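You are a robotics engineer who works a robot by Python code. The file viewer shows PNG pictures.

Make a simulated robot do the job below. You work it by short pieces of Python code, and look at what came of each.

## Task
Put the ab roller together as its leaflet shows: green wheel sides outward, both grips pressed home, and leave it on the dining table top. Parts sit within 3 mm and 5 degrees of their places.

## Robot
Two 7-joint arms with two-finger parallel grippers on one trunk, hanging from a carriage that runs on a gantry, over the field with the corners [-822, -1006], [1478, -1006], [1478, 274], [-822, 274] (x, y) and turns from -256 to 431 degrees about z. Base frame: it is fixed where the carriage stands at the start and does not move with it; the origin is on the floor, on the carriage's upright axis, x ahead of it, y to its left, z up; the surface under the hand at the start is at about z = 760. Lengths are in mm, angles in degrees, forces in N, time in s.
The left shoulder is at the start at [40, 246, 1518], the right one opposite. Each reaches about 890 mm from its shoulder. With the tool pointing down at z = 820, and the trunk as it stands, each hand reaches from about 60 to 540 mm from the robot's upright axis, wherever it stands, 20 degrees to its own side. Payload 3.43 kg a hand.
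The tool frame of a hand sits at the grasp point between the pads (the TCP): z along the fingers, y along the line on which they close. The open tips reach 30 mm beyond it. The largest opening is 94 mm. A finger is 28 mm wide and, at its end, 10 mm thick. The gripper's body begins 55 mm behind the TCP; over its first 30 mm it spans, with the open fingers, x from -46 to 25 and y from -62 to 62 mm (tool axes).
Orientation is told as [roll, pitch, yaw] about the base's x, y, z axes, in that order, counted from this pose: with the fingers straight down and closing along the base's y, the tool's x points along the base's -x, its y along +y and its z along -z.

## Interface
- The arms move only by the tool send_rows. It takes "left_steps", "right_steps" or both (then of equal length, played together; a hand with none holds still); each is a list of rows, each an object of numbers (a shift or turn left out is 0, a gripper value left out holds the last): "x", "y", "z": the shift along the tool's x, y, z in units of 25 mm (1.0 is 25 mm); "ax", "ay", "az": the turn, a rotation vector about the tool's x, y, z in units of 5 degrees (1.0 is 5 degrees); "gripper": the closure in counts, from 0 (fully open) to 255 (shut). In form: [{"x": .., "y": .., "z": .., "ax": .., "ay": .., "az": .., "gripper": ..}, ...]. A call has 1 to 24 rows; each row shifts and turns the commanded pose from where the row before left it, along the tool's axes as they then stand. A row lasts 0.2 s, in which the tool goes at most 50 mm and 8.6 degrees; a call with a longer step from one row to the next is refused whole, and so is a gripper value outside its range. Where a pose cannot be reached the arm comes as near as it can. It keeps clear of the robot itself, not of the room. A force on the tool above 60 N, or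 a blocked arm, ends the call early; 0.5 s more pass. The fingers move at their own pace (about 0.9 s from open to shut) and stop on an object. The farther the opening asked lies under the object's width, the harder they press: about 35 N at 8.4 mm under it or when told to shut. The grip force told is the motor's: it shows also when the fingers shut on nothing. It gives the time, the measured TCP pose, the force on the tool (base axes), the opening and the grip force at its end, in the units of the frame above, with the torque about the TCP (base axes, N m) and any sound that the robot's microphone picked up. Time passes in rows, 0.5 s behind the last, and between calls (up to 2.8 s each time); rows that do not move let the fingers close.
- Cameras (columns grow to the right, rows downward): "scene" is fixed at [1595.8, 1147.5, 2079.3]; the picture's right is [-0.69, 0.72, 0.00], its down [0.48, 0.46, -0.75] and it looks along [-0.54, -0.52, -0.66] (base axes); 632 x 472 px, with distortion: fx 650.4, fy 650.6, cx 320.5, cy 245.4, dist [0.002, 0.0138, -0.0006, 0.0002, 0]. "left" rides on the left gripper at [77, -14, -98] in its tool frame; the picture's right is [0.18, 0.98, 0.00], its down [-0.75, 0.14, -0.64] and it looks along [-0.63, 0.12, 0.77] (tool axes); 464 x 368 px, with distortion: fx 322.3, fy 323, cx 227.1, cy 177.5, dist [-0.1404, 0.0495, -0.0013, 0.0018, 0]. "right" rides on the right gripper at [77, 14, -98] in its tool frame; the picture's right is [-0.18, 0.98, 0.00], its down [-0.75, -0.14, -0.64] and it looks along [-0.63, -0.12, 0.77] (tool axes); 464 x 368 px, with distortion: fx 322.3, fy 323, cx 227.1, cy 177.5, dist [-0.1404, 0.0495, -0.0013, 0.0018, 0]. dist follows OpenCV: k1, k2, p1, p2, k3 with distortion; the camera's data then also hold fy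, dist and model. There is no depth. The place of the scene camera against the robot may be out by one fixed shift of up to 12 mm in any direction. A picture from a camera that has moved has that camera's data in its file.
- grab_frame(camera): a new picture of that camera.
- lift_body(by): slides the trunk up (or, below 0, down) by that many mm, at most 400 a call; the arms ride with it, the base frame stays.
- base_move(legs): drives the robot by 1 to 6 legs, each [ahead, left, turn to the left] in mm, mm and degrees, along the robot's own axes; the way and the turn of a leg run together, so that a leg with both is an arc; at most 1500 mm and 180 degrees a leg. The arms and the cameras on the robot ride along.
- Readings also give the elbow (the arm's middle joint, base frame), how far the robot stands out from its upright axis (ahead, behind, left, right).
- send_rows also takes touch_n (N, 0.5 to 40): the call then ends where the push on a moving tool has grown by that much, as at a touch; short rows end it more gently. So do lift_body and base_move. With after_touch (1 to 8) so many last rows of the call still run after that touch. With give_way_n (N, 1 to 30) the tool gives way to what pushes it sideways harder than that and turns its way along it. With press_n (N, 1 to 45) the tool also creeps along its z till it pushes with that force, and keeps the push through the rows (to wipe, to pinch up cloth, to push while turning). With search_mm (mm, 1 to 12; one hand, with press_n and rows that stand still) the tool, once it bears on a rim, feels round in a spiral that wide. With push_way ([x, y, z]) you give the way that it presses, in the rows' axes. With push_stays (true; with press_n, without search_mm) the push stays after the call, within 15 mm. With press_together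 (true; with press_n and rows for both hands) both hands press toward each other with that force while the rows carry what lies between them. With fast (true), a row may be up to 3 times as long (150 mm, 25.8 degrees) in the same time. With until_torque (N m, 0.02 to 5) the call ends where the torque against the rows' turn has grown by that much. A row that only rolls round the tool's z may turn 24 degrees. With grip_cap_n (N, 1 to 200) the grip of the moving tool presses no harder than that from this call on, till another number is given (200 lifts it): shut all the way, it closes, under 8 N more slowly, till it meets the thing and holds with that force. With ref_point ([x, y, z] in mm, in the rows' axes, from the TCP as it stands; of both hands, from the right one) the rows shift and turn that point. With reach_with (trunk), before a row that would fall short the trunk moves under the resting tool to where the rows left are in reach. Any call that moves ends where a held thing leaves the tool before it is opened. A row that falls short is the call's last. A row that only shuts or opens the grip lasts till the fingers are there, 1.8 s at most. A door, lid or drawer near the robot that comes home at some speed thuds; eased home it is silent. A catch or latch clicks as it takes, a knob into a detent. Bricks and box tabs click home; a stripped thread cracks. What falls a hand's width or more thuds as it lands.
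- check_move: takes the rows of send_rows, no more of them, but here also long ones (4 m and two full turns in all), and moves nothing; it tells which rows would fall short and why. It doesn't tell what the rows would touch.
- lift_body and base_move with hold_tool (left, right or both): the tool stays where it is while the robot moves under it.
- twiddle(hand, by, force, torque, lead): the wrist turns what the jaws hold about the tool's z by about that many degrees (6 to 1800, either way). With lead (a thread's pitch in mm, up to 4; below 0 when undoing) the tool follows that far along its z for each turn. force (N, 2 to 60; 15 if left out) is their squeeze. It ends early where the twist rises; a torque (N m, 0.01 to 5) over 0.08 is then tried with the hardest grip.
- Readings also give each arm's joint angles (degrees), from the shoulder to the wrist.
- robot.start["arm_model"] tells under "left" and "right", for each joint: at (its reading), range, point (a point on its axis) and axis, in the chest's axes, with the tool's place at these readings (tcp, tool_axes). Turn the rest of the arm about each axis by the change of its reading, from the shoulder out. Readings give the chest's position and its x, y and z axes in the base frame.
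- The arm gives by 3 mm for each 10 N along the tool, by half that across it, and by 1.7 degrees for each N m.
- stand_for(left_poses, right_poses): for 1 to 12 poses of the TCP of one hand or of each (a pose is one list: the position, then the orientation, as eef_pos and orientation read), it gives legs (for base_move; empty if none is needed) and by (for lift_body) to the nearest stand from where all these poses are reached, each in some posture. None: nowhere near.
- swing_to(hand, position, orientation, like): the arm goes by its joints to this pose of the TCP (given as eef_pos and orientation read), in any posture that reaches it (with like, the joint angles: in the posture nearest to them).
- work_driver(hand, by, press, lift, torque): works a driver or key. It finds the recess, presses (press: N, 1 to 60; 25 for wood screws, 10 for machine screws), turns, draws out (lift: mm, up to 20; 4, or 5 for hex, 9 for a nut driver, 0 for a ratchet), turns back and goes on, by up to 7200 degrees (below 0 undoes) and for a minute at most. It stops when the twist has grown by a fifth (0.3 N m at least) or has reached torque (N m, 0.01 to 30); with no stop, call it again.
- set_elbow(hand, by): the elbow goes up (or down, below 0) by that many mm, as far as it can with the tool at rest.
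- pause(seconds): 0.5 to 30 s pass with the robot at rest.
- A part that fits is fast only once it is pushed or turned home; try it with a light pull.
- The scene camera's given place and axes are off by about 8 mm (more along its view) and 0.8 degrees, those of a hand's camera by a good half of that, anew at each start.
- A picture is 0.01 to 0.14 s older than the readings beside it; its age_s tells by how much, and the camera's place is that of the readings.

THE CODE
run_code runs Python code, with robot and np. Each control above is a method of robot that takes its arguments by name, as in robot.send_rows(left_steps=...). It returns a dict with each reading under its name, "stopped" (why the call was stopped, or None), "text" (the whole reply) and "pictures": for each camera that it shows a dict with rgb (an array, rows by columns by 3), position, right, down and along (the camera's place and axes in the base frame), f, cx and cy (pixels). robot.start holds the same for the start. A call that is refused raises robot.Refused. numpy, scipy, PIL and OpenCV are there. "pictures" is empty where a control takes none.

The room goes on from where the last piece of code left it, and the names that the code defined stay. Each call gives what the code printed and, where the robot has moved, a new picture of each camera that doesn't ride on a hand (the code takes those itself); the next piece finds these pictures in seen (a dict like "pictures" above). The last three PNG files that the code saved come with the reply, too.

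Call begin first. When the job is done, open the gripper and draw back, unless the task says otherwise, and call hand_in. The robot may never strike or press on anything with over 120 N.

Request:
begin()

```text
The code runs in /workdir/runs/start0.
time: 0.0
left_eef_pos: [502.1, 305.9, 1031.0]
left_orientation: [0.0, 0.0, 0.0]
left_contact_force: [0.1, -0.9, 0.0]
left_ft_torque: [-0.01, -0.01, -0.02]
left_finger_gap: 94.3
left_grasp_force: 0.1
left_joint angles: [12.6, 1.0, 8.9, 86.5, -6.0, -99.2, -3.0]
left_elbow: [143.3, 258.5, 1194.7]
right_eef_pos: [541.7, -122.2, 1021.4]
right_orientation: [0.0, -0.1, 0.0]
right_contact_force: [-0.6, -0.3, 0.9]
right_ft_torque: [-0.01, -0.02, 0.03]
right_finger_gap: 93.9
right_grasp_force: 0.0
right_joint angles: [21.0, -5.1, -13.2, 72.8, 1.1, -94.4, 13.0]
right_elbow: [189.7, -208.4, 1213.5]
trunk travel left (down, up): [-752.0, 29.0]
robot x, y, heading: [-1.0, -2.5, -0.1]
stands out: [588.0, 94.0, 367.0, 308.0]
chest position: [0.2, -0.2, 1518.3]
chest axes: [[1.0, 0.0, 0.0], [0.0, 1.0, 0.0], [0.0, 0.0, 1.0]]
at 0 s; pictures: scene
```

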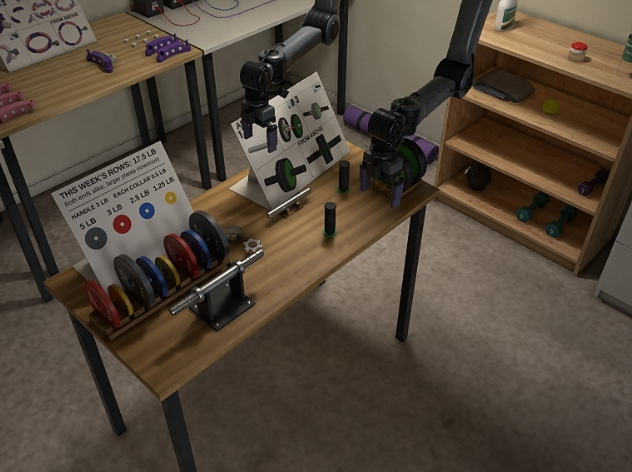

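```python
from PIL import Image
import json
print(robot.start.keys())
print({k:v for k,v in robot.start.items() if k not in('pictures','text')})
def save(p,name,s=2,crop=None):
    im=Image.fromarray(p['rgb'])
    if crop: im=im.crop(crop)
    im=im.resize((int(im.width*s),int(im.height*s)),Image.LANCZOS); im.save(name)
sc=robot.start['pictures']['scene']
print({k:v for k,v in sc.items() if k!='rgb'})
save(sc,'sc.png',4,(200,50,460,280))
r=robot.grab_frame(camera='left'); print(r.keys()); pl=r['pictures']['left']; save(pl,'l.png')
r=robot.grab_frame(camera='right'); pr=r['pictures']['right']; save(pr,'r.png')
print({k:v for k,v in pl.items() if k!='rgb'})
```

```text
dict_keys(['stopped', 'text', 'time', 'left_eef_pos', 'left_orientation', 'left_contact_force', 'left_ft_torque', 'left_finger_gap', 'left_grasp_force', 'left_joint angles', 'left_elbow', 'right_eef_pos', 'right_orientation', 'right_contact_force', 'right_ft_torque', 'right_finger_gap', 'right_grasp_force', 'right_joint angles', 'right_elbow', 'trunk travel left (down, up)', 'robot x, y, heading', 'stands out', 'chest position', 'chest axes', 'pictures', 'arm_model'])
{'stopped': None, 'time': 0.0, 'left_eef_pos': [502.1, 305.9, 1031.0], 'left_orientation': [0.0, 0.0, 0.0], 'left_contact_force': [0.1, -0.9, 0.0], 'left_ft_torque': [-0.01, -0.01, -0.02], 'left_finger_gap': 94.3, 'left_grasp_force': 0.1, 'left_joint angles': [12.6, 1.0, 8.9, 86.5, -6.0, -99.2, -3.0], 'left_elbow': [143.3, 258.5, 1194.7], 'right_eef_pos': [541.7, -122.2, 1021.4], 'right_orientation': [0.0, -0.1, 0.0], 'right_contact_force': [-0.6, -0.3, 0.9], 'right_ft_torque': [-0.01, -0.02, 0.03], 'right_finger_gap': 93.9, 'right_grasp_force': 0.0, 'right_joint angles': [21.0, -5.1, -13.2, 72.8, 1.1, -94.4, 13.0], 'right_elbow': [189.7, -208.4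, 1213.5], 'trunk travel left (down, up)': [-752.0, 29.0], 'robot x, y, heading': [-1.0, -2.5, -0.1], 'stands out': [588.0, 94.0, 367.0, 308.0], 'chest position': [0.2, -0.2, 1518.3], 'chest axes': [[1.0, 0.0, 0.0], [0.0, 1.0, 0.0], [0.0, 0.0, 1.0]], 'arm_model': {'left': {'at': [12.63, 1.0, 8.88, 86.52, -5.96, -99.2, -2.98], 'range': [[-66.0, 170.0], [-23.0, 147.0], [-147.0, 147.0], [2.0, 144.0], [-84.0, 84.0], [-115.0, 115.0], [-172.0, 172.0]], 'point': [[40.0, 173.2, 0.0], [40.0, 246.2, 0.0], [62.2, 248.0, -99.1], [144.2, 256.9, -323.7], [425.2, 301.0, -309.5], [502.2, 305.1, -297.0], [502.2, 305.1, -352.0]], 'axis': [[0.0, -1.0, 0.0], [0.9758, 0.0, 0.2187], [-0.2187, -0.0174, 0.9756], [0.1543, -0.9879, 0.0169], [-0.1598, -0.008, 0.9871], [0.0523, -0.9986, 0.0003], [-0.0001, 0.0003, 1.0]], 'slides': [False, False, False, False, False, False, False], 'tcp': [502.2, 305.0, -487.0], 'tool_axes': [[-1.0, -0.0003, -0.0001], [-0.0003, 1.0, -0.0003], [0.0001, -0.0003, -1.0]]}, 'right': {'at': [21.03, -5.06, -13.17, 72.81, 1.14, -94.41, 12.97], 'range': [[-66.0, 170.0], [-23.0, 147.0], [-147.0, 147.0], [2.0, 144.0], [-84.0, 84.0], [-115.0, 115.0], [-172.0, 172.0]], 'point': [[40.0, -173.2, 0.0], [40.0, -246.2, 0.0], [76.3, -237.2, -94.5], [189.3, -209.2, -303.5], [465.3, -139.9, -312.9], [541.3, -122.4, -306.9], [541.3, -122.4, -361.9]], 'axis': [[0.0, -1.0, 0.0], [-0.9334, 0.0, -0.3589], [0.3575, 0.0883, -0.9297], [0.2435, -0.9699, 0.0015], [0.075, 0.0172, -0.997], [0.2243, -0.9745, 0.0], [0.0, 0.0, -1.0]], 'slides': [False, False, False, False, False, False, False], 'tcp': [541.3, -122.4, -496.9], 'tool_axes': [[-1.0, 0.0001, 0.0], [0.0001, 1.0, 0.0], [0.0, 0.0, -1.0]]}}}
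{'position': array([1595.8, 1147.5, 2079.3]), 'right': array([-0.6911,  0.7228,  0.    ]), 'down': array([ 0.4802,  0.4591, -0.7474]), 'along': array([-0.5402, -0.5165, -0.6644]), 'f': 650.4, 'cx': 320.5, 'cy': 245.4, 'fy': 650.6, 'dist': array([ 0.002 ,  0.0138, -0.0006,  0.0002,  0.    ]), 'model': 'radial', 'age_s': 0.033}
dict_keys(['stopped', 'text', 'taken', 'pictures'])
{'position': array([ 425.8,  291.6, 1130.2]), 'right': array([-1.845e-01,  9.829e-01, -2.000e-04]), 'down': array([0.7535, 0.1416, 0.642 ]), 'along': array([ 0.6311,  0.1182, -0.7667]), 'f': 322.3, 'cx': 227.1, 'cy': 177.5, 'fy': 323.0, 'dist': array([-0.1404,  0.0495, -0.0013,  0.0018,  0.    ]), 'model': 'radial', 'age_s': 0.024}
at 0 s; pictures: sc.png, l.png, r.png
```

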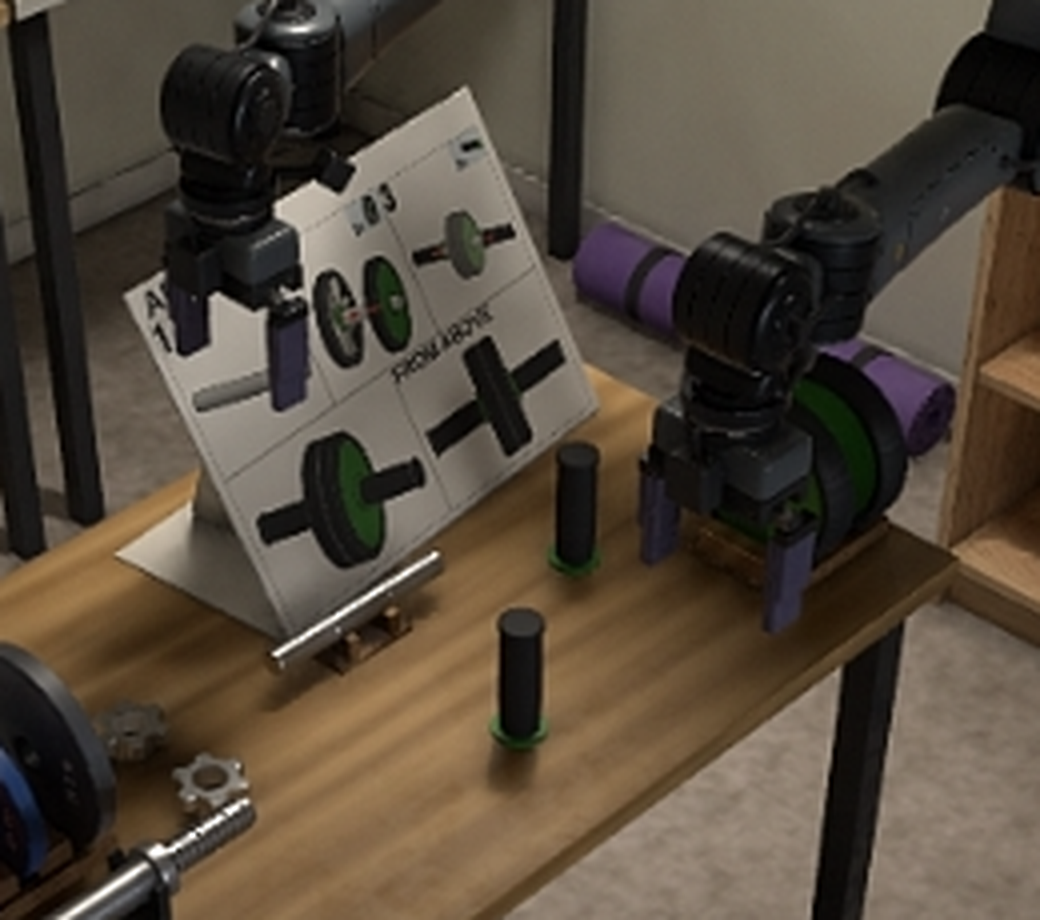

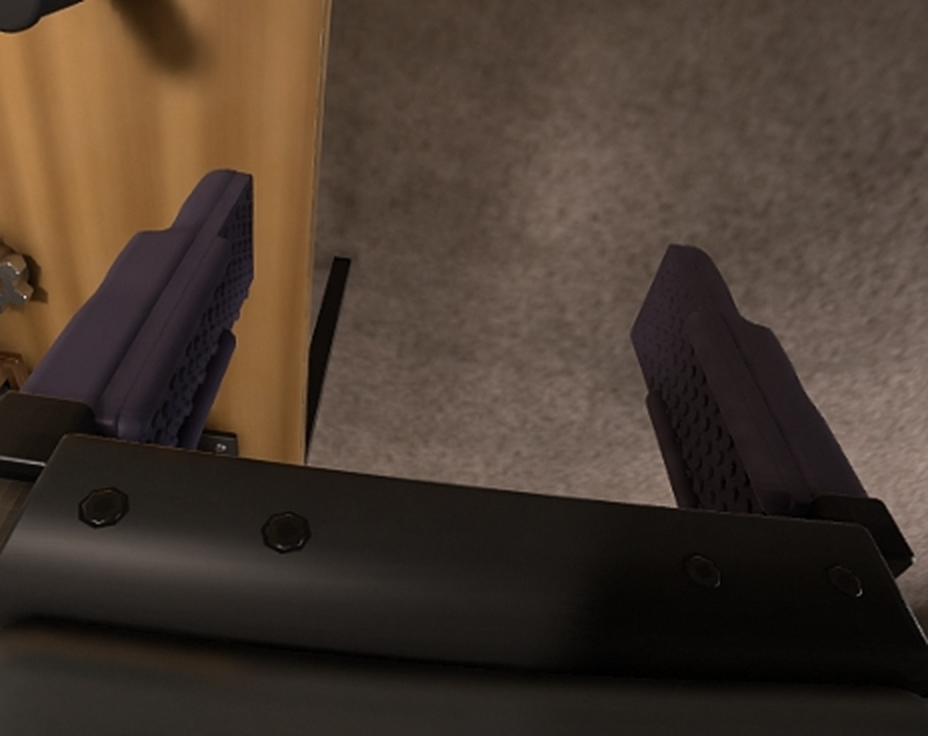

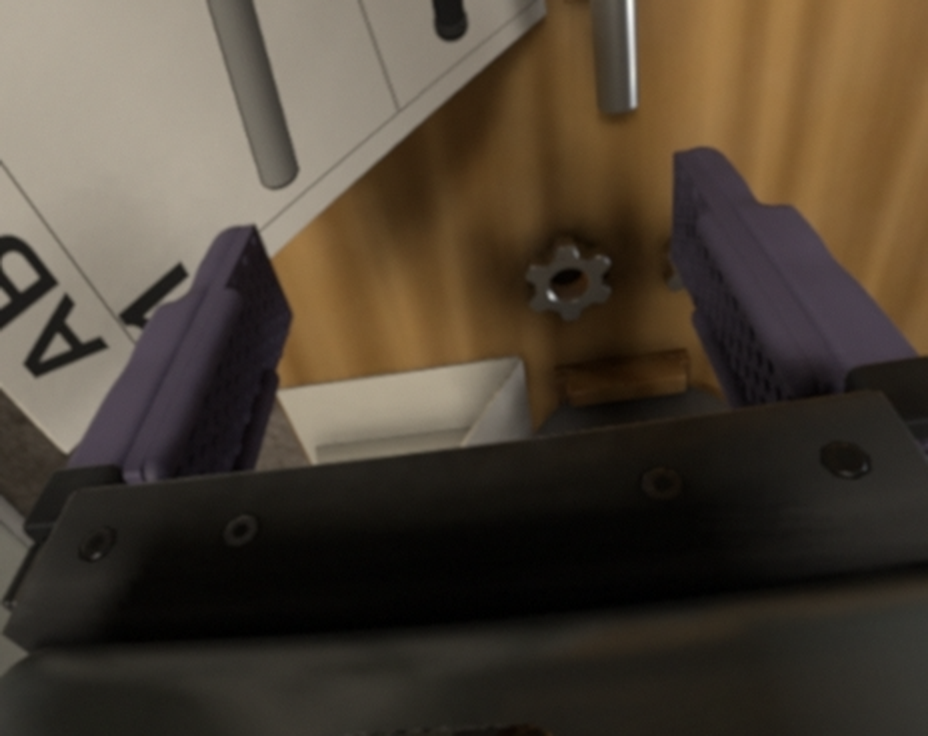

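```python
import cv2
from scipy.spatial.transform import Rotation as Rot
np.set_printoptions(precision=1,suppress=True,linewidth=150)
R0=np.diag([-1.,1,-1])
def ori2R(o): return Rot.from_euler('xyz',o,degrees=True).as_matrix()@R0
def R2ori(R): return Rot.from_matrix(R@R0.T).as_euler('xyz',degrees=True)
def KD(p): return np.array([[p['f'],0,p['cx']],[0,p.get('fy',p['f']),p['cy']],[0,0,1.]]),np.array(p.get('dist',np.zeros(5)),float)
def camR(p):
    M=np.array([p['right'],p['down'],p['along']]).T
    u,s,vt=np.linalg.svd(M); return u@vt
def ray(p,uv):
    K,D=KD(p)
    n=cv2.undistortPointsIter(np.array([[uv]],float),K,D,None,None,(cv2.TERM_CRITERIA_COUNT|cv2.TERM_CRITERIA_EPS,50,1e-9))[0,0]
    d=camR(p)@np.array([n[0],n[1],1]); return np.array(p['position'],float),d/np.linalg.norm(d)
def onz(p,uv,z=760):
    o,d=ray(p,uv); return o+d*(z-o[2])/d[2]
def proj(p,X):
    K,D=KD(p); X=np.atleast_2d(np.array(X,float))
    Xc=(X-p['position'])@camR(p)
    return cv2.projectPoints(Xc,np.zeros(3),np.zeros(3),K,D)[0][:,0]
def tri(obs):
    A=np.zeros((3,3));b=np.zeros(3)
    for p,uv in obs:
        o,d=ray(p,uv); M=np.eye(3)-np.outer(d,d); A+=M;b+=M@o
    X=np.linalg.solve(A,b)
    return X,[float(np.linalg.norm(proj(p,X)[0]-uv).round(1)) for p,uv in obs]
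for n,uv in dict(c1=(161,398),c2=(439,188),c3=(44,284),grip1=(330,233),grip2=(344,192),axstand=(291,211),leafL=(273,211),leafR=(349,153),leafback=(229,188),rack=(400,192),rack2=(421,180),rack3=(374,186),collar=(252,247),dbstand=(222,312)).items():
    print(n,onz(sc,uv))
print(onz(sc,(269,215),800),onz(sc,(309,189),800))
print(onz(pr,(309,56),800))
```

```text
c1 [1190.4  226.7  760. ]
c2 [ 34.1 209.9 760. ]
c3 [1190.  -334.8  760. ]
grip1 [460.5 103.  760. ]
grip2 [273.2  -7.8 760. ]
axstand [467.8 -63.5 760. ]
leafL [ 508.2 -105.7  760. ]
leafR [  86.5 -152.3  760. ]
leafback [ 525.9 -304.6  760. ]
rack [143.1 128.4 760. ]
rack2 [ 39.4 137.8 760. ]
rack3 [177.6  43.3 760. ]
collar [672.5 -23.8 760. ]
dbstand [907.8 116.6 760. ]
[563.5 -62.1 800. ] [380.5 -66.7 800. ]
[586.5 -47.9 800. ]
at 0 s; pictures: none, as the robot has not moved
```

```python
ST=dict(robot.start)
def upd(r):
    for k,v in r.items():
        if k not in('pictures',): ST[k]=v
    return r
def pose(h): return np.array(ST[h+'_eef_pos'],float),ori2R(ST[h+'_orientation'])
def brief(r=None):
    s=f"t={ST['time']} stopped={ST.get('stopped')}"
    for h in('left','right'):
        s+=f"\n {h}: p={ST[h+'_eef_pos']} o={ST[h+'_orientation']} F={ST[h+'_contact_force']} T={ST[h+'_ft_torque']} gap={ST[h+'_finger_gap']} gf={ST[h+'_grasp_force']} j={ST[h+'_joint angles']}"
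    print(s)
def mkrows(p0,Ra,p1,Rb,step=35,astep=7,n=None,grip=None):
    rv=Rot.from_matrix(Ra.T@Rb).as_rotvec()
    if n is None: n=max(1,int(np.ceil(max(np.linalg.norm(p1-p0)/step,np.degrees(np.linalg.norm(rv))/astep))))
    rows=[];R=Ra.copy();dR=Rot.from_rotvec(rv/n).as_matrix()
    for i in range(n):
        d=R.T@(p1-p0)/n/25; a=np.degrees(rv/n)/5
        row=dict(x=d[0],y=d[1],z=d[2],ax=a[0],ay=a[1],az=a[2]); row={k:float(v) for k,v in row.items()}
        if grip is not None: row['gripper']=grip
        rows.append(row); R=R@dR
    return rows
def chk(h,p1,Rb=None):
    p0,Ra=pose(h); Rb=Ra if Rb is None else Rb
    rows=mkrows(p0,Ra,np.array(p1,float),Rb,n=12)
    r=robot.check_move(**{h+'_steps':rows}); return r['text']
def go(h,p1,Rb=None,step=35,astep=7,grip=None,quiet=False,**kw):
    p0,Ra=pose(h); Rb=Ra if Rb is None else Rb
    p1=np.array(p1,float)
    rows=mkrows(p0,Ra,p1,Rb,step,astep,grip=grip)
    for i in range(0,len(rows),24):
        r=upd(robot.send_rows(**{h+'_steps':rows[i:i+24]},**kw))
        if r['stopped']: print('STOPPED',r['stopped']); break
    p,R=pose(h)
    if not quiet: print(h,'at',p,ST[h+'_orientation'],'err',p-p1,round(np.degrees(Rot.from_matrix(R.T@Rb).magnitude()),2),'F',ST[h+'_contact_force'],'gap',ST[h+'_finger_gap'])
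    return r
def snap(c,name=None,s=2):
    p=robot.grab_frame(camera=c)['pictures'][c]
    if name: save(p,name,s)
    return p
def axes(z,x=None,y=None):
    z=np.array(z,float);z/=np.linalg.norm(z)
    if x is not None:
        x=np.array(x,float);x-=z*(x@z);x/=np.linalg.norm(x);y=np.cross(z,x)
    else:
        y=np.array(y,float);y-=z*(y@z);y/=np.linalg.norm(y);x=np.cross(y,z)
    return np.array([x,y,z]).T
print(robot.start['text'][:100])
R=axes([0,-0.3,-1],x=[0,1,0]); print(R2ori(R))
print(chk('left',[330,130,1080],R))
R=axes([0,-1,-0.35],x=[0,0,1]); print(R2ori(R))
print(chk('left',[330,170,1000],R))
```

```text
time: 0.0
left_eef_pos: [502.1, 305.9, 1031.0]
left_orientation: [0.0, 0.0, 0.0]
left_contact_force:
[  0.  -16.7 -90. ]
every row is in reach
[ 0.  70.7 90. ]
left hand would fall short: row 2, 3, 4, 5, 6, 7, 8, 9, 10, 11, 12 (row 2: the arm would meet the robot's body; short by 5.0 mm and 2.0 degrees; another posture of the arm reaches the last pose; with reach_with the robot looks for a place from which the rows are in reach)
at 0 s; pictures: scene
```

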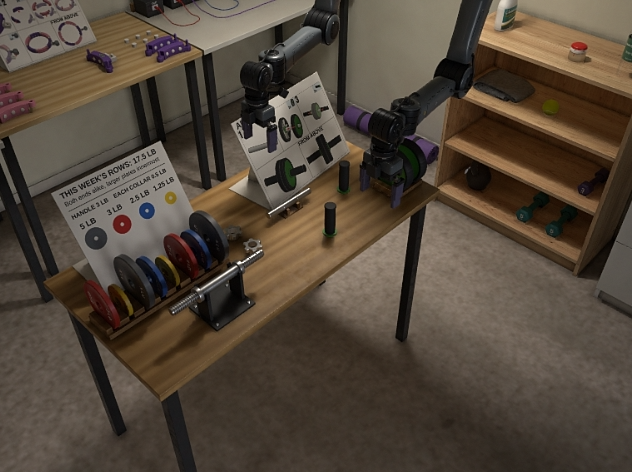

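```python
R=axes([0,-0.6,-1],x=[0,1,0]); print(chk('left',[320,80,1060],R))
go('left',[320,80,1060],R); brief()
p1=snap('left'); Image.fromarray(p1['rgb'][::-1,::-1]).resize((1392,1104),Image.LANCZOS).save('l.png')
```

```text
every row is in reach
left at [ 319.4   79.1 1059.6] [0.4, -30.9, -90.4] err [-0.6 -0.9 -0.4] 0.4 F [0.5, -0.1, -0.6] gap 94.3
t=4.8 stopped=None
 left: p=[319.4, 79.1, 1059.6] o=[0.4, -30.9, -90.4] F=[0.5, -0.1, -0.6] T=[-0.01, 0.0, -0.02] gap=94.3 gf=0.0 j=[-12.2, -10.0, -17.4, 114.5, 67.4, -108.2, -140.9]
 right: p=[541.8, -122.2, 1021.5] o=[0.0, -0.1, 0.0] F=[0.4, -0.7, 0.2] T=[0.04, 0.01, 0.0] gap=93.9 gf=0.0 j=[21.0, -5.1, -13.2, 72.8, 1.1, -94.4, 13.0]
at 5 s; pictures: scene, l.png
```

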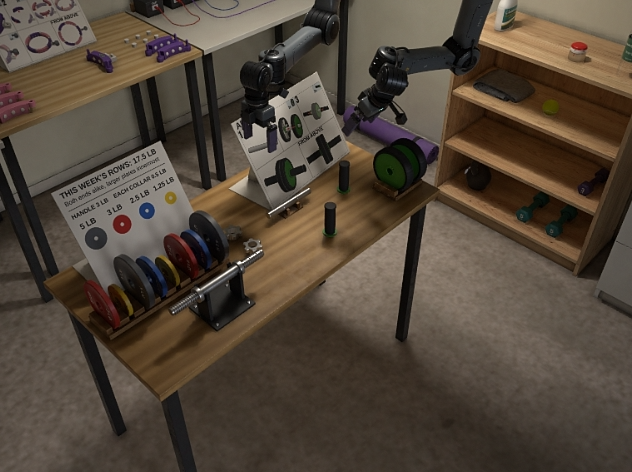

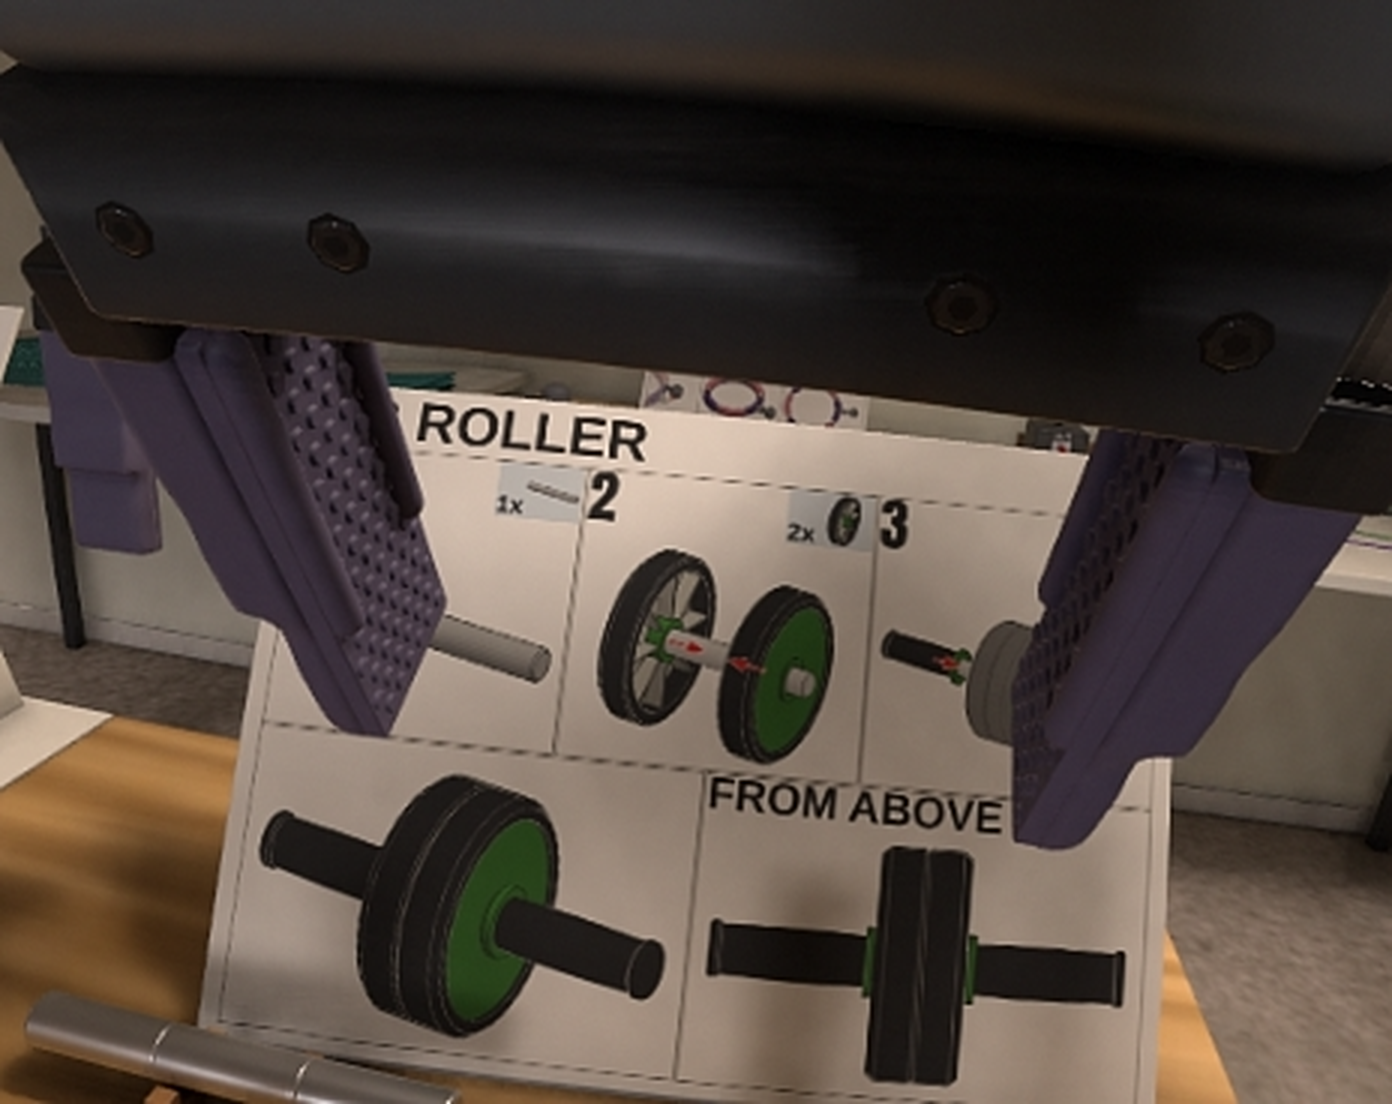

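```python
def snapf(c,name,s=2.5):
    p=snap(c); im=Image.fromarray(p['rgb'][::-1,::-1]); im.resize((int(464*s),int(368*s)),Image.LANCZOS).save(name); return p
R=axes([0,-1,-1],x=[0,1,0]); print(chk('left',[320,60,1090],R))
go('left',[320,60,1090],R)
p2=snapf('left','l.png',3)
save(seen['scene'],'sc.png',5,(300,120,450,250))
```

```text
left hand would fall short: row 8, 10, 11, 12 (row 8: the arm would meet the robot's body; short by 3.0 mm and 1.0 degrees; another posture of the arm reaches the last pose; with reach_with the robot looks for a place from which the rows are in reach)
left at [ 320.1   70.2 1076.8] [-0.4, -37.9, -89.8] err [  0.1  10.2 -13.2] 7.11 F [-0.4, 1.6, -0.2] gap 94.3
at 6 s; pictures: scene, l.png, sc.png
```

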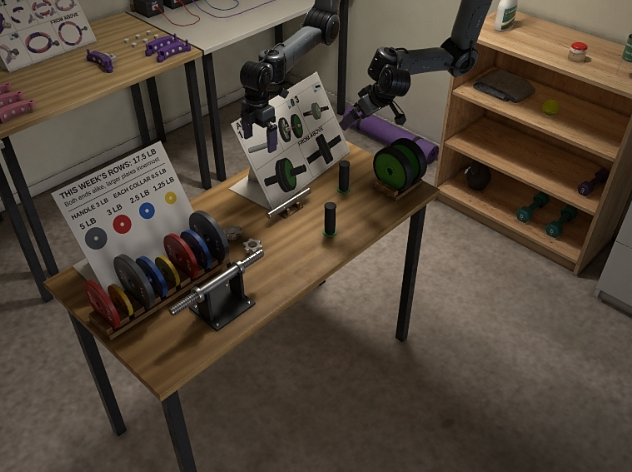

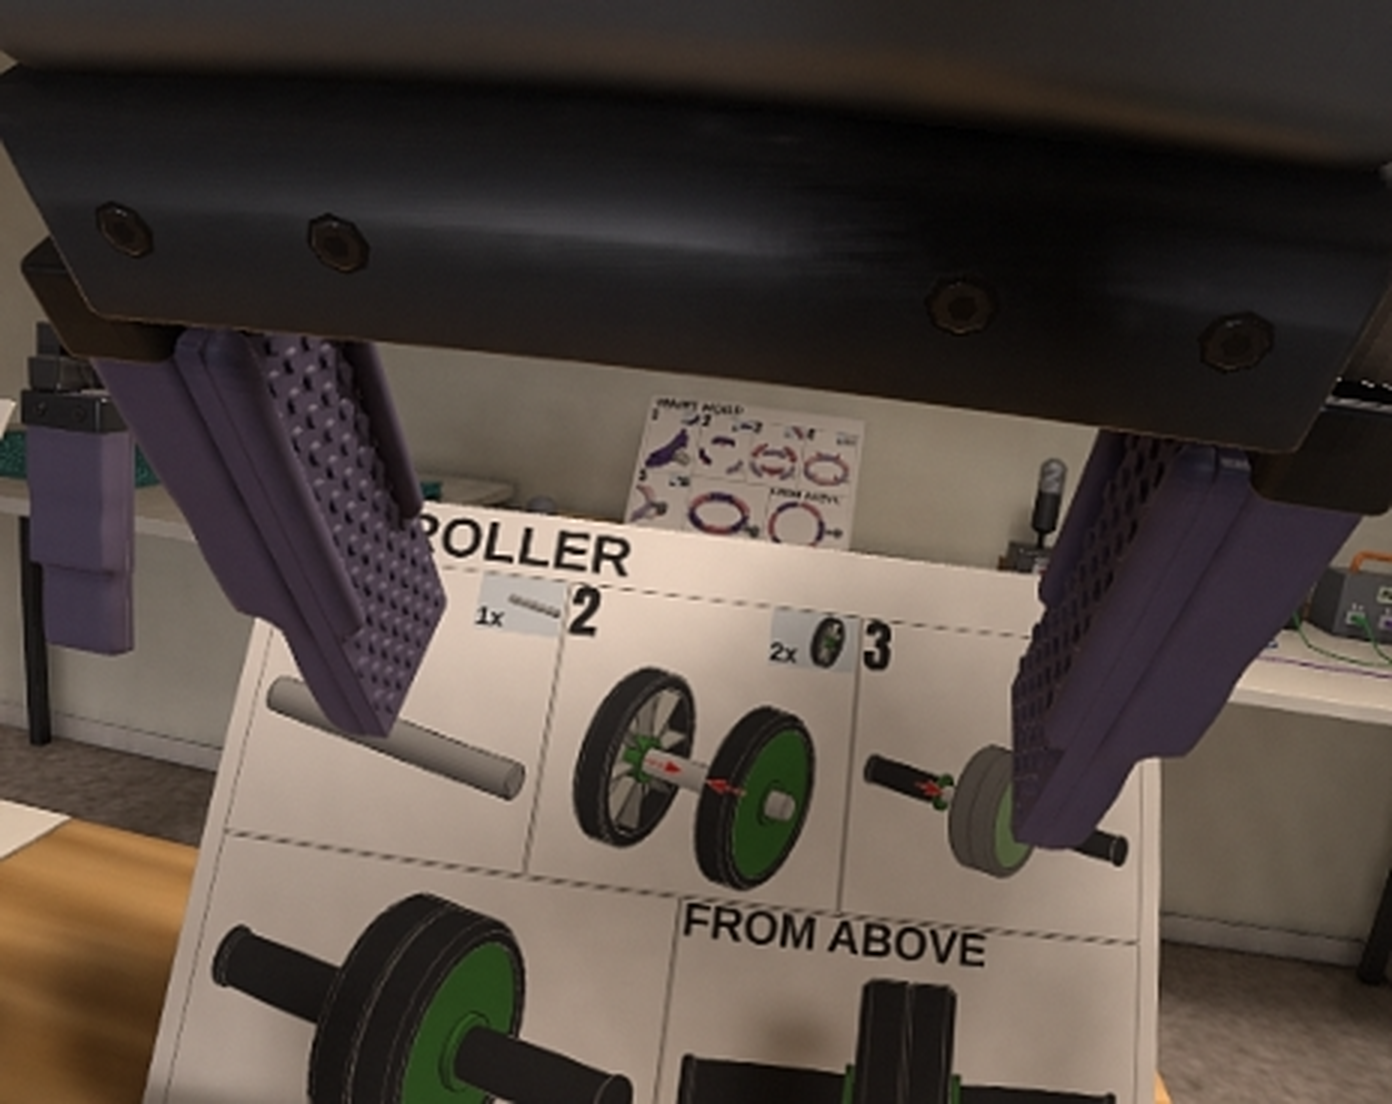

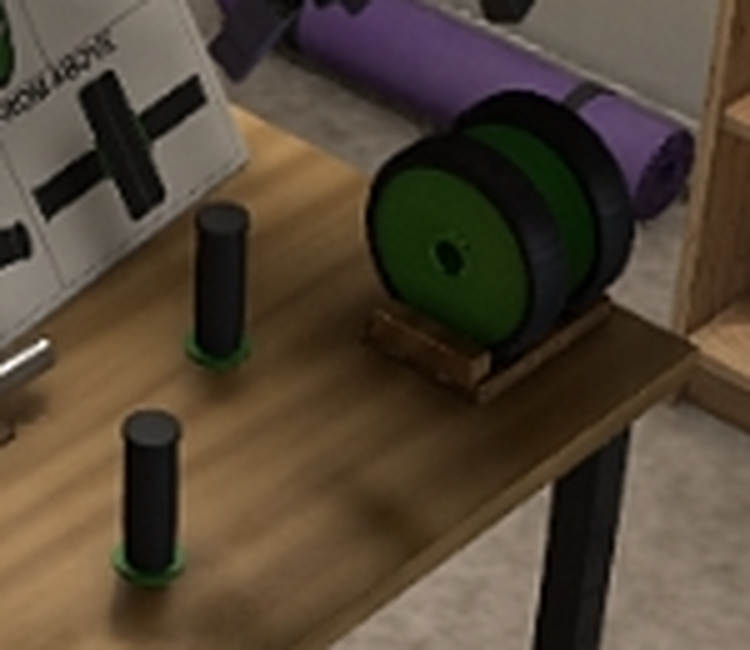

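```python
R=axes([0,0,-1],x=[0,1,0]); print(chk('left',[420,110,1020],R))
go('left',[420,110,1020],R)
p3=snap('left','l.png',2.5)
print(chk('left',[300,150,1020],R))
go('left',[300,150,1020],R)
p4=snap('left','l2.png',2.5)
brief()
```

```text
every row is in reach
left at [ 420.1  109.5 1018.4] [0.0, -0.1, -89.9] err [ 0.1 -0.5 -1.6] 0.14 F [-1.0, -1.1, -0.3] gap 94.3
every row is in reach
left at [ 301.4  147.7 1020. ] [0.2, -0.4, -89.8] err [ 1.4 -2.3  0. ] 0.49 F [0.4, 0.4, -0.5] gap 94.3
t=8.5 stopped=None
 left: p=[301.4, 147.7, 1020.0] o=[0.2, -0.4, -89.8] F=[0.4, 0.4, -0.5] T=[0.01, -0.02, 0.0] gap=94.3 gf=0.0 j=[-3.5, 21.4, -47.2, 114.4, 64.3, -103.0, -103.6]
 right: p=[541.9, -122.4, 1021.5] o=[0.0, -0.1, 0.0] F=[0.7, -0.2, 0.6] T=[0.02, -0.01, 0.01] gap=93.9 gf=0.1 j=[21.0, -5.1, -13.2, 72.8, 1.1, -94.4, 13.0]
at 8 s; pictures: scene, l.png, l2.png
```

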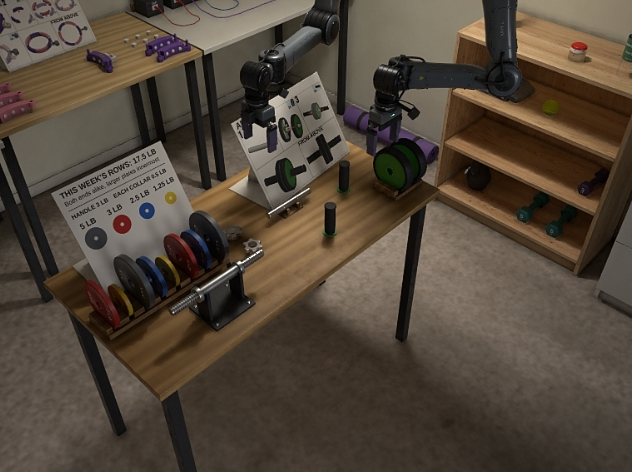

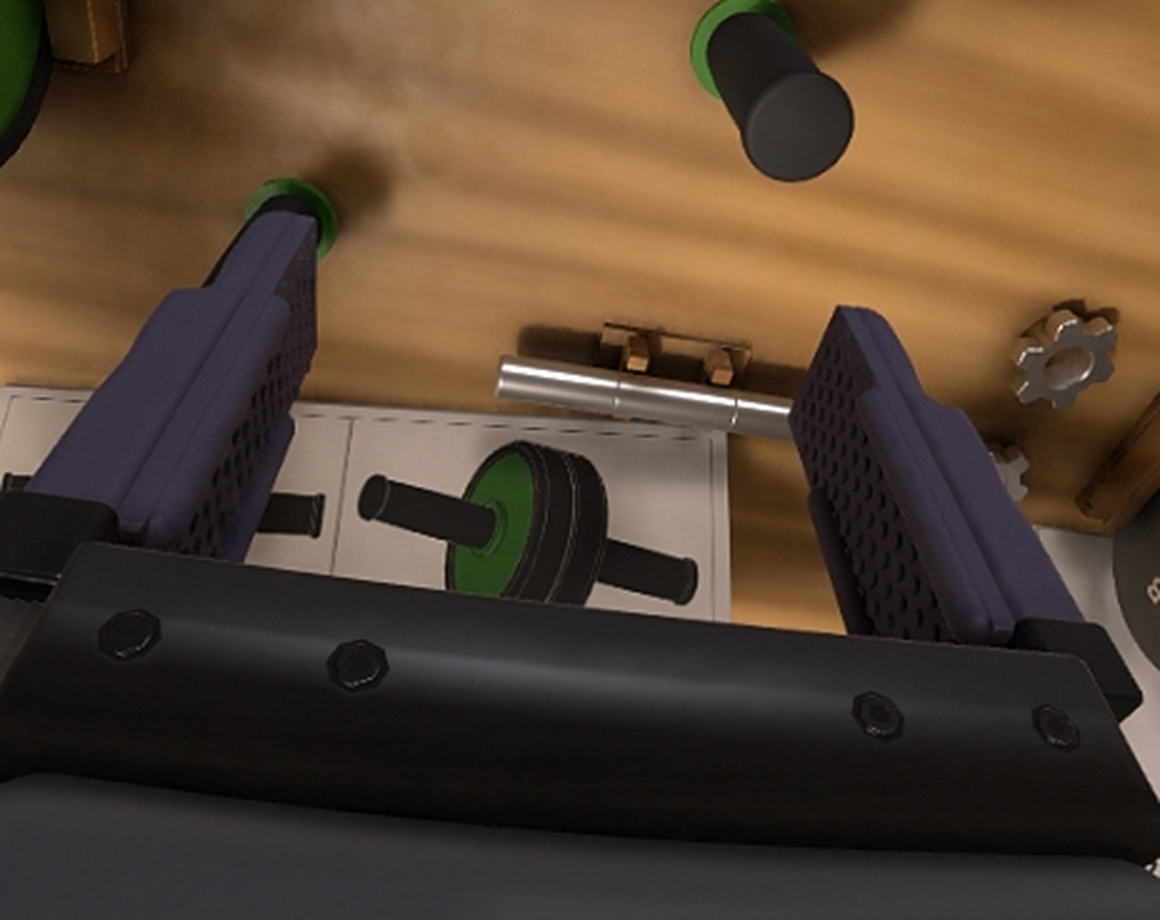

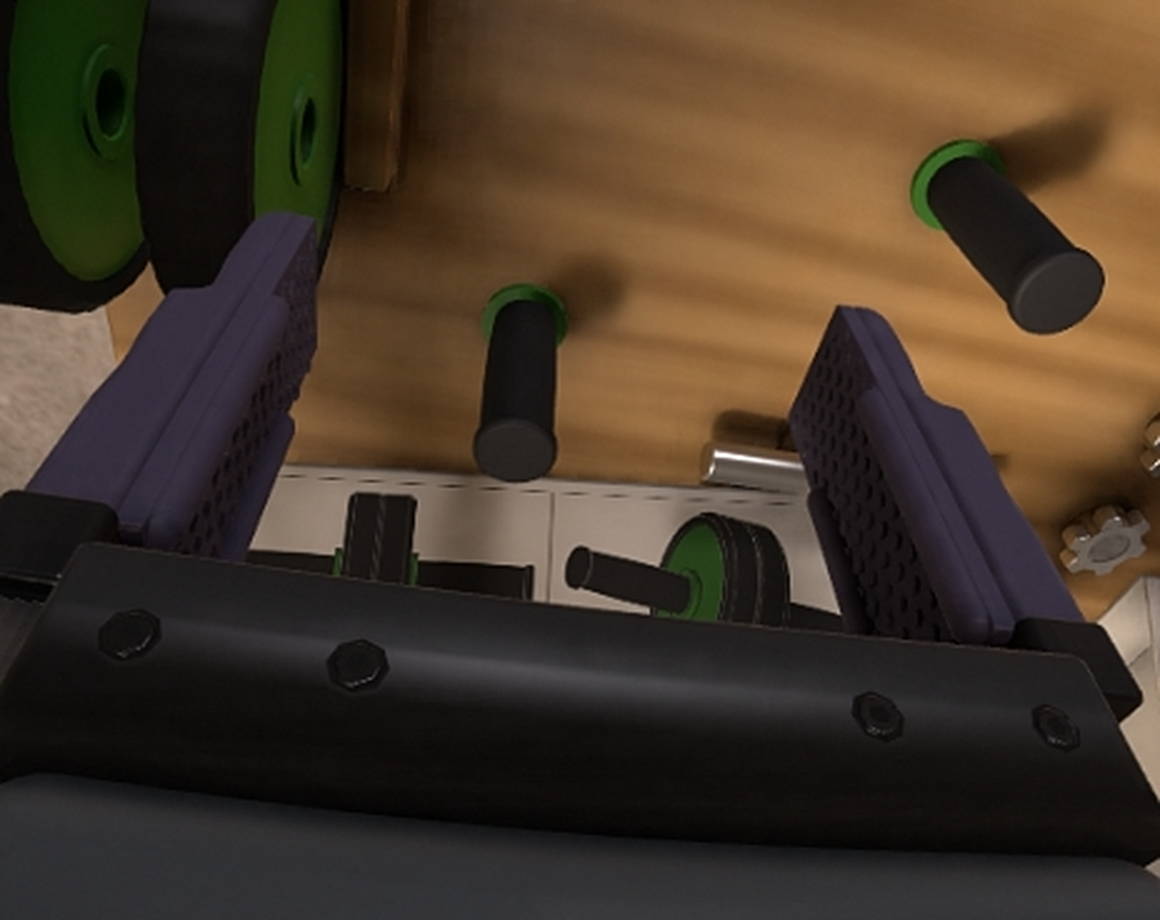

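```python
R=axes([0,0,-1],x=[0,1,0]); print(chk('left',[455,40,1000],R))
go('left',[440,70,1020],R)
go('left',[440,20,990],R)
p5=snap('left','l.png',2.5)
brief()
S=2.5
print('grip1 top',tri([(p3,(799/S,127/S)),(p4,(1058/S,291/S))]))
print('grip2 top',tri([(sc,(200+578/4,50+454/4)),(p4,(515/S,450/S))]))
print('grip1 top w sc',tri([(sc,(200+521/4,50+620/4)),(p3,(799/S,127/S)),(p4,(1058/S,291/S))]))
print('axle end',tri([(p3,(501/S,376/S)),(p4,(707/S,463/S))]))
```

```text
every row is in reach
left at [ 437.5   72.9 1018.3] [-0.2, 0.2, -90.0] err [-2.5  2.9 -1.7] 0.28 F [-0.7, -0.4, 0.2] gap 94.3
left at [440.2  18.4 990.1] [-0.1, 0.3, -90.0] err [ 0.2 -1.6  0.1] 0.32 F [-0.4, -0.4, 0.0] gap 94.3
t=10.7 stopped=None
 left: p=[440.2, 18.4, 990.1] o=[-0.1, 0.3, -90.0] F=[-0.4, -0.4, 0.0] T=[0.0, 0.01, -0.01] gap=94.3 gf=0.1 j=[14.1, -8.8, -38.3, 74.6, 54.2, -92.1, -104.9]
 right: p=[541.8, -122.0, 1021.4] o=[0.0, -0.1, 0.0] F=[0.4, -0.9, -0.3] T=[-0.05, -0.03, -0.02] gap=93.9 gf=0.1 j=[21.0, -5.1, -13.2, 72.8, 1.1, -94.4, 13.0]
grip1 top (array([494.4, 119.3, 858.4]), [0.2, 0.2])
grip2 top (array([302.2,  23.2, 895.8]), [2.8, 9.5])
grip1 top w sc (array([479.8, 125.6, 887.2]), [2.2, 6.6, 9.1])
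axle end (array([416.5, -50.7, 783.2]), [0.6, 0.5])
at 11 s; pictures: scene, l.png
```

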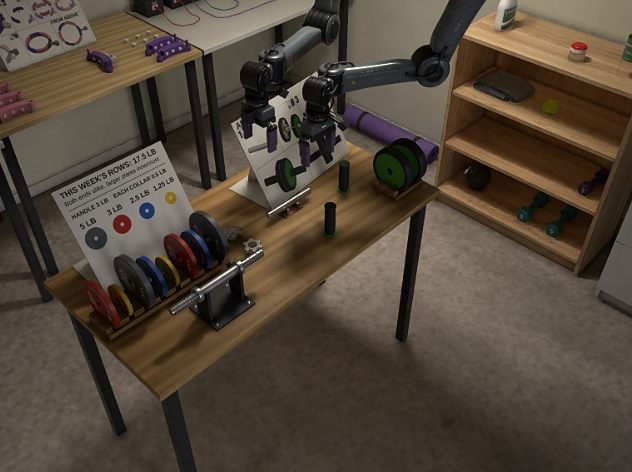

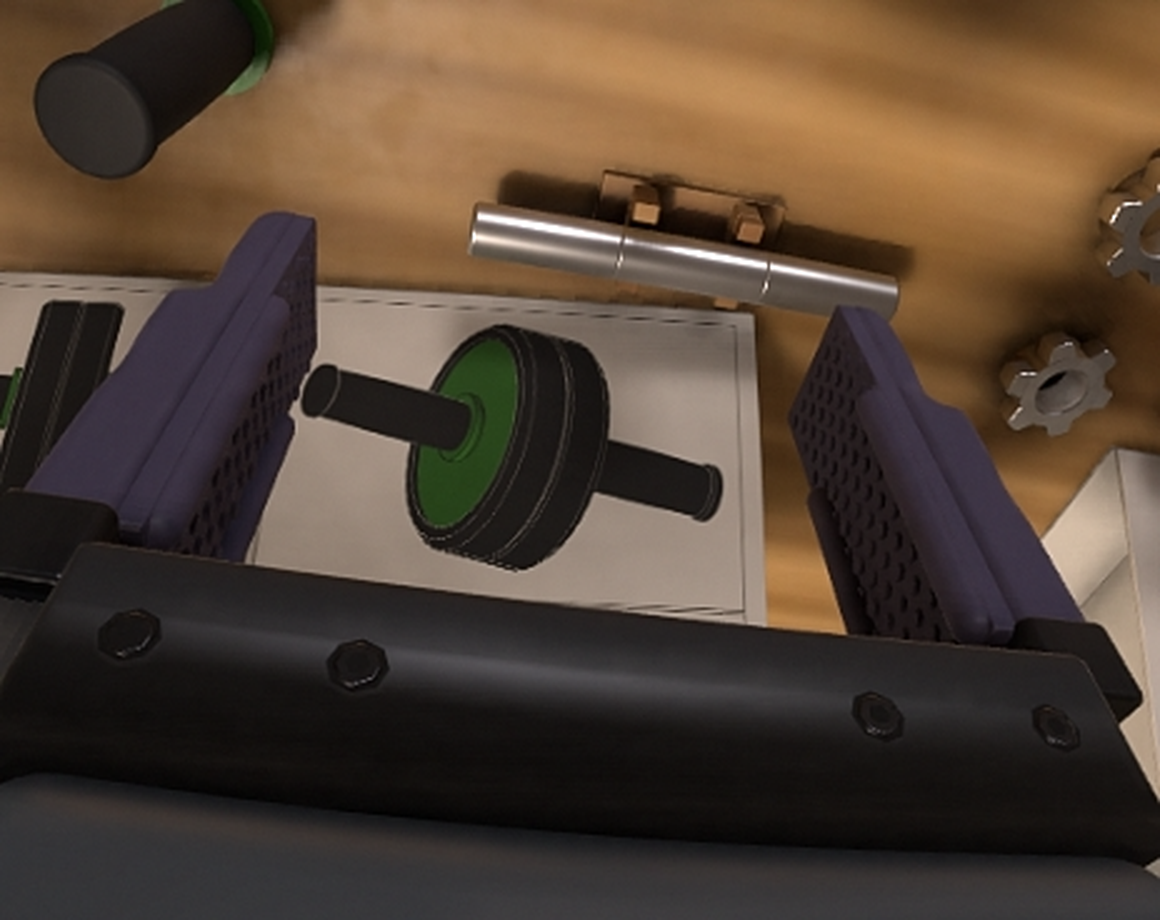

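```python
import time
def fl(u,v,s): return (463.5-(u/s)+0.0, 367.5-(v/s)+0.0)
def px(u,v,s): return (u/s-0.5,v/s-0.5)
sift=cv2.SIFT_create(contrastThreshold=0.02)
def feats(p,up=2):
    g=cv2.cvtColor(p['rgb'],cv2.COLOR_RGB2GRAY); g=cv2.resize(g,None,fx=up,fy=up,interpolation=cv2.INTER_CUBIC)
    k,d=sift.detectAndCompute(g,None); return (np.array([q.pt for q in k])+0.5)/up-0.5,d
def match(a,b):
    ka,da=feats(a);kb,db=feats(b)
    m=cv2.BFMatcher().knnMatch(da,db,k=2)
    return [(ka[x.queryIdx],kb[x.trainIdx]) for x,y in m if x.distance<0.75*y.distance and np.linalg.norm(ka[x.queryIdx]-kb[x.trainIdx])>8]
P=[]
for a,b in[(p1,p5),(p1,p3),(p2,p5),(p1,p4),(p3,p5),(p4,p5)]:
    for u,v in match(a,b):
        X,e=tri([(a,u),(b,v)])
        if max(e)<2 and X[1]<-85 and X[1]>-300 and X[2]>755: P.append(X)
P=np.array(P);print(len(P));
best=None
rng=np.random.default_rng(0)
for i in range(500):
    s=P[rng.choice(len(P),3,replace=False)];n=np.cross(s[1]-s[0],s[2]-s[0])
    if np.linalg.norm(n)<1e-3: continue
    n/=np.linalg.norm(n);inl=abs((P-s[0])@n)<2.5
    if best is None or inl.sum()>best.sum(): best=inl
c=P[best].mean(0);n=np.linalg.svd(P[best]-c)[2][2];n*=np.sign(n[1]);print(best.sum(),c,n.round(3).tolist())
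def onplane(p,uv,c,n):
    o,d=ray(p,uv);return o+d*((c-o)@n)/(d@n)
print(onplane(p5,px(754,314,2.5),c,n),onplane(p2,fl(1150,575,3),c,n),onplane(p1,fl(1150,1100,3),c,n),onplane(p1,fl(400,390,3),c,n))
print('axle end',tri([(p3,px(501,376,S)),(p4,px(707,463,S)),(p5,px(476,229,S))]))
print('ring1',tri([(p3,px(616,399,S)),(p5,px(621,254,S))]),'ring2',tri([(p3,px(735,414,S)),(p5,px(766,282,S))]))
print('grip2',tri([(p4,px(515,450,S)),(p5,px(93,115,S))]))
```

```text
148
80 [ 388.9 -123.3  810.7] [-0.116, 0.835, 0.538]
[545.8 -73.4 767.1] [ 143.3 -296.9 1027. ] [ 129.5 -134.7  772.5] [ 520.3 -241.5 1022.3]
axle end (array([415.7, -48.6, 784.2]), [0.2, 0.9, 1.0])
ring1 (array([473.4, -41. , 798.7]), [0.4, 0.5]) ring2 (array([538.5, -47.4, 786.7]), [0.0, 0.0])
grip2 (array([303.6,   4.7, 859.4]), [0.5, 0.7])
at 11 s; pictures: none, as the robot has not moved
```

```python
LC,LN=c.copy(),n.copy()
CAMP={'left':np.array([77,-14,-98.]),'right':np.array([77,14,-98.])}
def look(h,target,az,el,dist,roll=0):
    # view ray with azimuth az (deg), el = angle from vertical; ray is 28 deg off tool z
    a,e=np.radians(az),np.radians(el)
    d=np.array([np.cos(a)*np.sin(e),np.sin(a)*np.sin(e),-np.cos(e)])
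    e2=e-np.radians(28)
    z=np.array([np.cos(a)*np.sin(e2),np.sin(a)*np.sin(e2),-np.cos(e2)])
    R=axes(z,x=[-np.cos(a),-np.sin(a),0])
    R=Rot.from_rotvec(d*np.radians(roll)).as_matrix()@R
    cp=np.array(target,float)-d*dist
    return cp-R@CAMP[h],R
T0=np.array([350,-150,845.])
views=[(-90,48,380,0),(-70,48,400,15),(-60,40,380,30),(-50,50,400,0),(-75,35,330,-20),(-105,45,380,15),(-115,42,400,30),(-85,52,450,25),(-65,45,340,-10)]
VL=[look('left',T0,*v) for v in views]
for p,R in VL: print(p,R2ori(R),chk('left',p,R)[:110])
```

```text
[ 364.    26.5 1033.5] [  0. -20. -90.] left hand would fall short: row 11 (row 11: the arm would meet the robot's body; short by 8.0 mm and 2.0 degre
[ 292.6   30.7 1049. ] [ 11.7 -18.6 -84. ] every row is in reach
[ 278.3  -23.5 1058.9] [ 18.9  -7.6 -86.4] every row is in reach
[ 233.3   10.9 1040.1] [ -0. -22. -50.] every row is in reach
[ 342.6  -42.3 1023.9] [-11.4  -5.2 -57.3] every row is in reach
[ 400.1    6.8 1044.5] [  11.   -15.7 -118.7] left hand would fall short: row 8, 9, 10, 11, 12 (row 8: the arm would meet the robot's body; short by 6.0 mm 
[ 421.3    0.2 1068.5] [  19.8   -9.4 -141.6] left hand would fall short: row 8, 9, 10, 11, 12 (row 8: the arm would meet the robot's body; short by 7.0 mm 
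[ 332.3   91.4 1066.9] [  20.8  -20.  -108.4] left hand would fall short: row 9, 10, 11, 12 (row 9: the arm would meet the robot's body; short by 12.0 mm an
[ 306.8  -15.6 1012.3] [ -7.4 -16.4 -55.8] every row is in reach
at 11 s; pictures: scene
```

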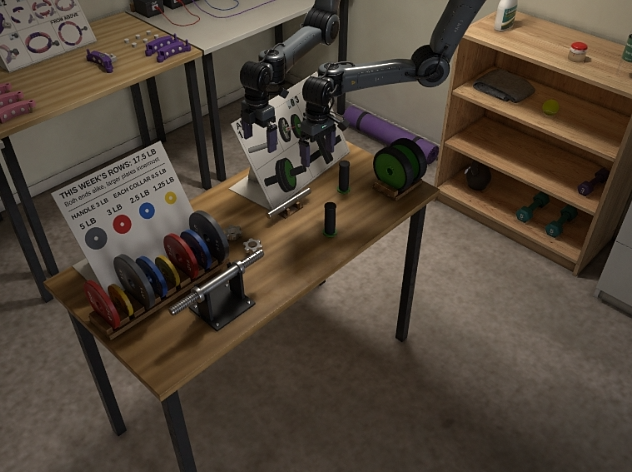

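```python
LOG={'left':[], 'right':[]}
def still(h,n=2):
    return upd(robot.send_rows(**{h+'_steps':[{}]*n}))
def shot(h,name=None,s=2.5,settle=True):
    if settle: still(h)
    p=snap(h,name,s); p['tcp'],p['Rt']=pose(h); p['h']=h; LOG[h].append(p); return p
def safe_go(h,p,R=None,**kw):
    t=chk(h,p,R)
    if 'every row is in reach' not in t: print('NOT REACHABLE',t); return None
    return go(h,p,R,**kw)
shot('left')
for i in [4,8,2,1,3]:
    p,R=VL[i]
    if safe_go('left',p,R): shot('left')
for p,o in [([330,60,1000],[0,-10,-70]),([420,10,1000],[-15,-15,-50]),([250,20,1000],[15,-5,-90])]:
    if safe_go('left',p,ori2R(o)): shot('left')
def sheet(ps,name,cols=3,s=1):
    rows=int(np.ceil(len(ps)/cols)); W=np.zeros((368*rows,464*cols,3),np.uint8)
    for i,p in enumerate(ps): W[368*(i//cols):368*(i//cols+1),464*(i%cols):464*(i%cols+1)]=p['rgb']
    Image.fromarray(W).save(name)
sheet(LOG['left'],'sh.png')
p=LOG['left'][0]; print(p['Rt'].T@(p['position']-p['tcp']), (p['Rt'].T@camR(p)).round(4).tolist())
p=LOG['left'][3]; print(p['Rt'].T@(p['position']-p['tcp']), (p['Rt'].T@camR(p)).round(4).tolist())
```

```text
left at [ 344.   -41.8 1022.6] [-11.4, -5.3, -57.6] err [ 1.4  0.5 -1.3] 0.27 F [-0.4, 0.1, -0.1] gap 94.3
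left at [ 306.8  -17.6 1014. ] [-7.1, -16.4, -55.9] err [ 0.  -2.   1.7] 0.25 F [0.0, 0.2, 0.0] gap 94.3
left at [ 277.7  -22.3 1058.9] [19.2, -7.5, -86.5] err [-0.6  1.2  0. ] 0.29 F [-0.6, 0.8, -0.6] gap 94.3
left at [ 293.5   31.5 1049.7] [11.3, -19.0, -84.1] err [0.9 0.8 0.7] 0.6 F [0.8, 0.9, 0.3] gap 94.3
left at [ 232.8    9.4 1040.1] [0.0, -21.8, -50.1] err [-0.5 -1.5  0. ] 0.22 F [-0.3, -0.8, 0.4] gap 94.3
left at [330.5  59.4 999.7] [-0.3, -9.8, -69.9] err [ 0.5 -0.6 -0.3] 0.36 F [-0.5, -0.4, -0.3] gap 94.3
NOT REACHABLE left hand would fall short: row 6, 7, 8, 9, 10, 11, 12 (row 6: the arm would meet the robot's body; short by 9.0 mm and 2.0 degrees; another posture of the arm reaches the last pose; with reach_with the robot looks for a place from which the rows are in reach)
left at [249.4  19.8 999.5] [15.3, -5.0, -90.0] err [-0.6 -0.2 -0.5] 0.3 F [-0.6, -0.5, -0.3] gap 94.3
[ 77.1 -13.2 -97.1] [[0.1844, -0.7539, -0.6306], [0.9829, 0.1412, 0.1186], [-0.0003, -0.6417, 0.767]]
[  77.7  -13.3 -100.2] [[0.1832, -0.7525, -0.6326], [0.9831, 0.1418, 0.116], [0.0025, -0.6431, 0.7658]]
at 25 s; pictures: scene, sh.png
```

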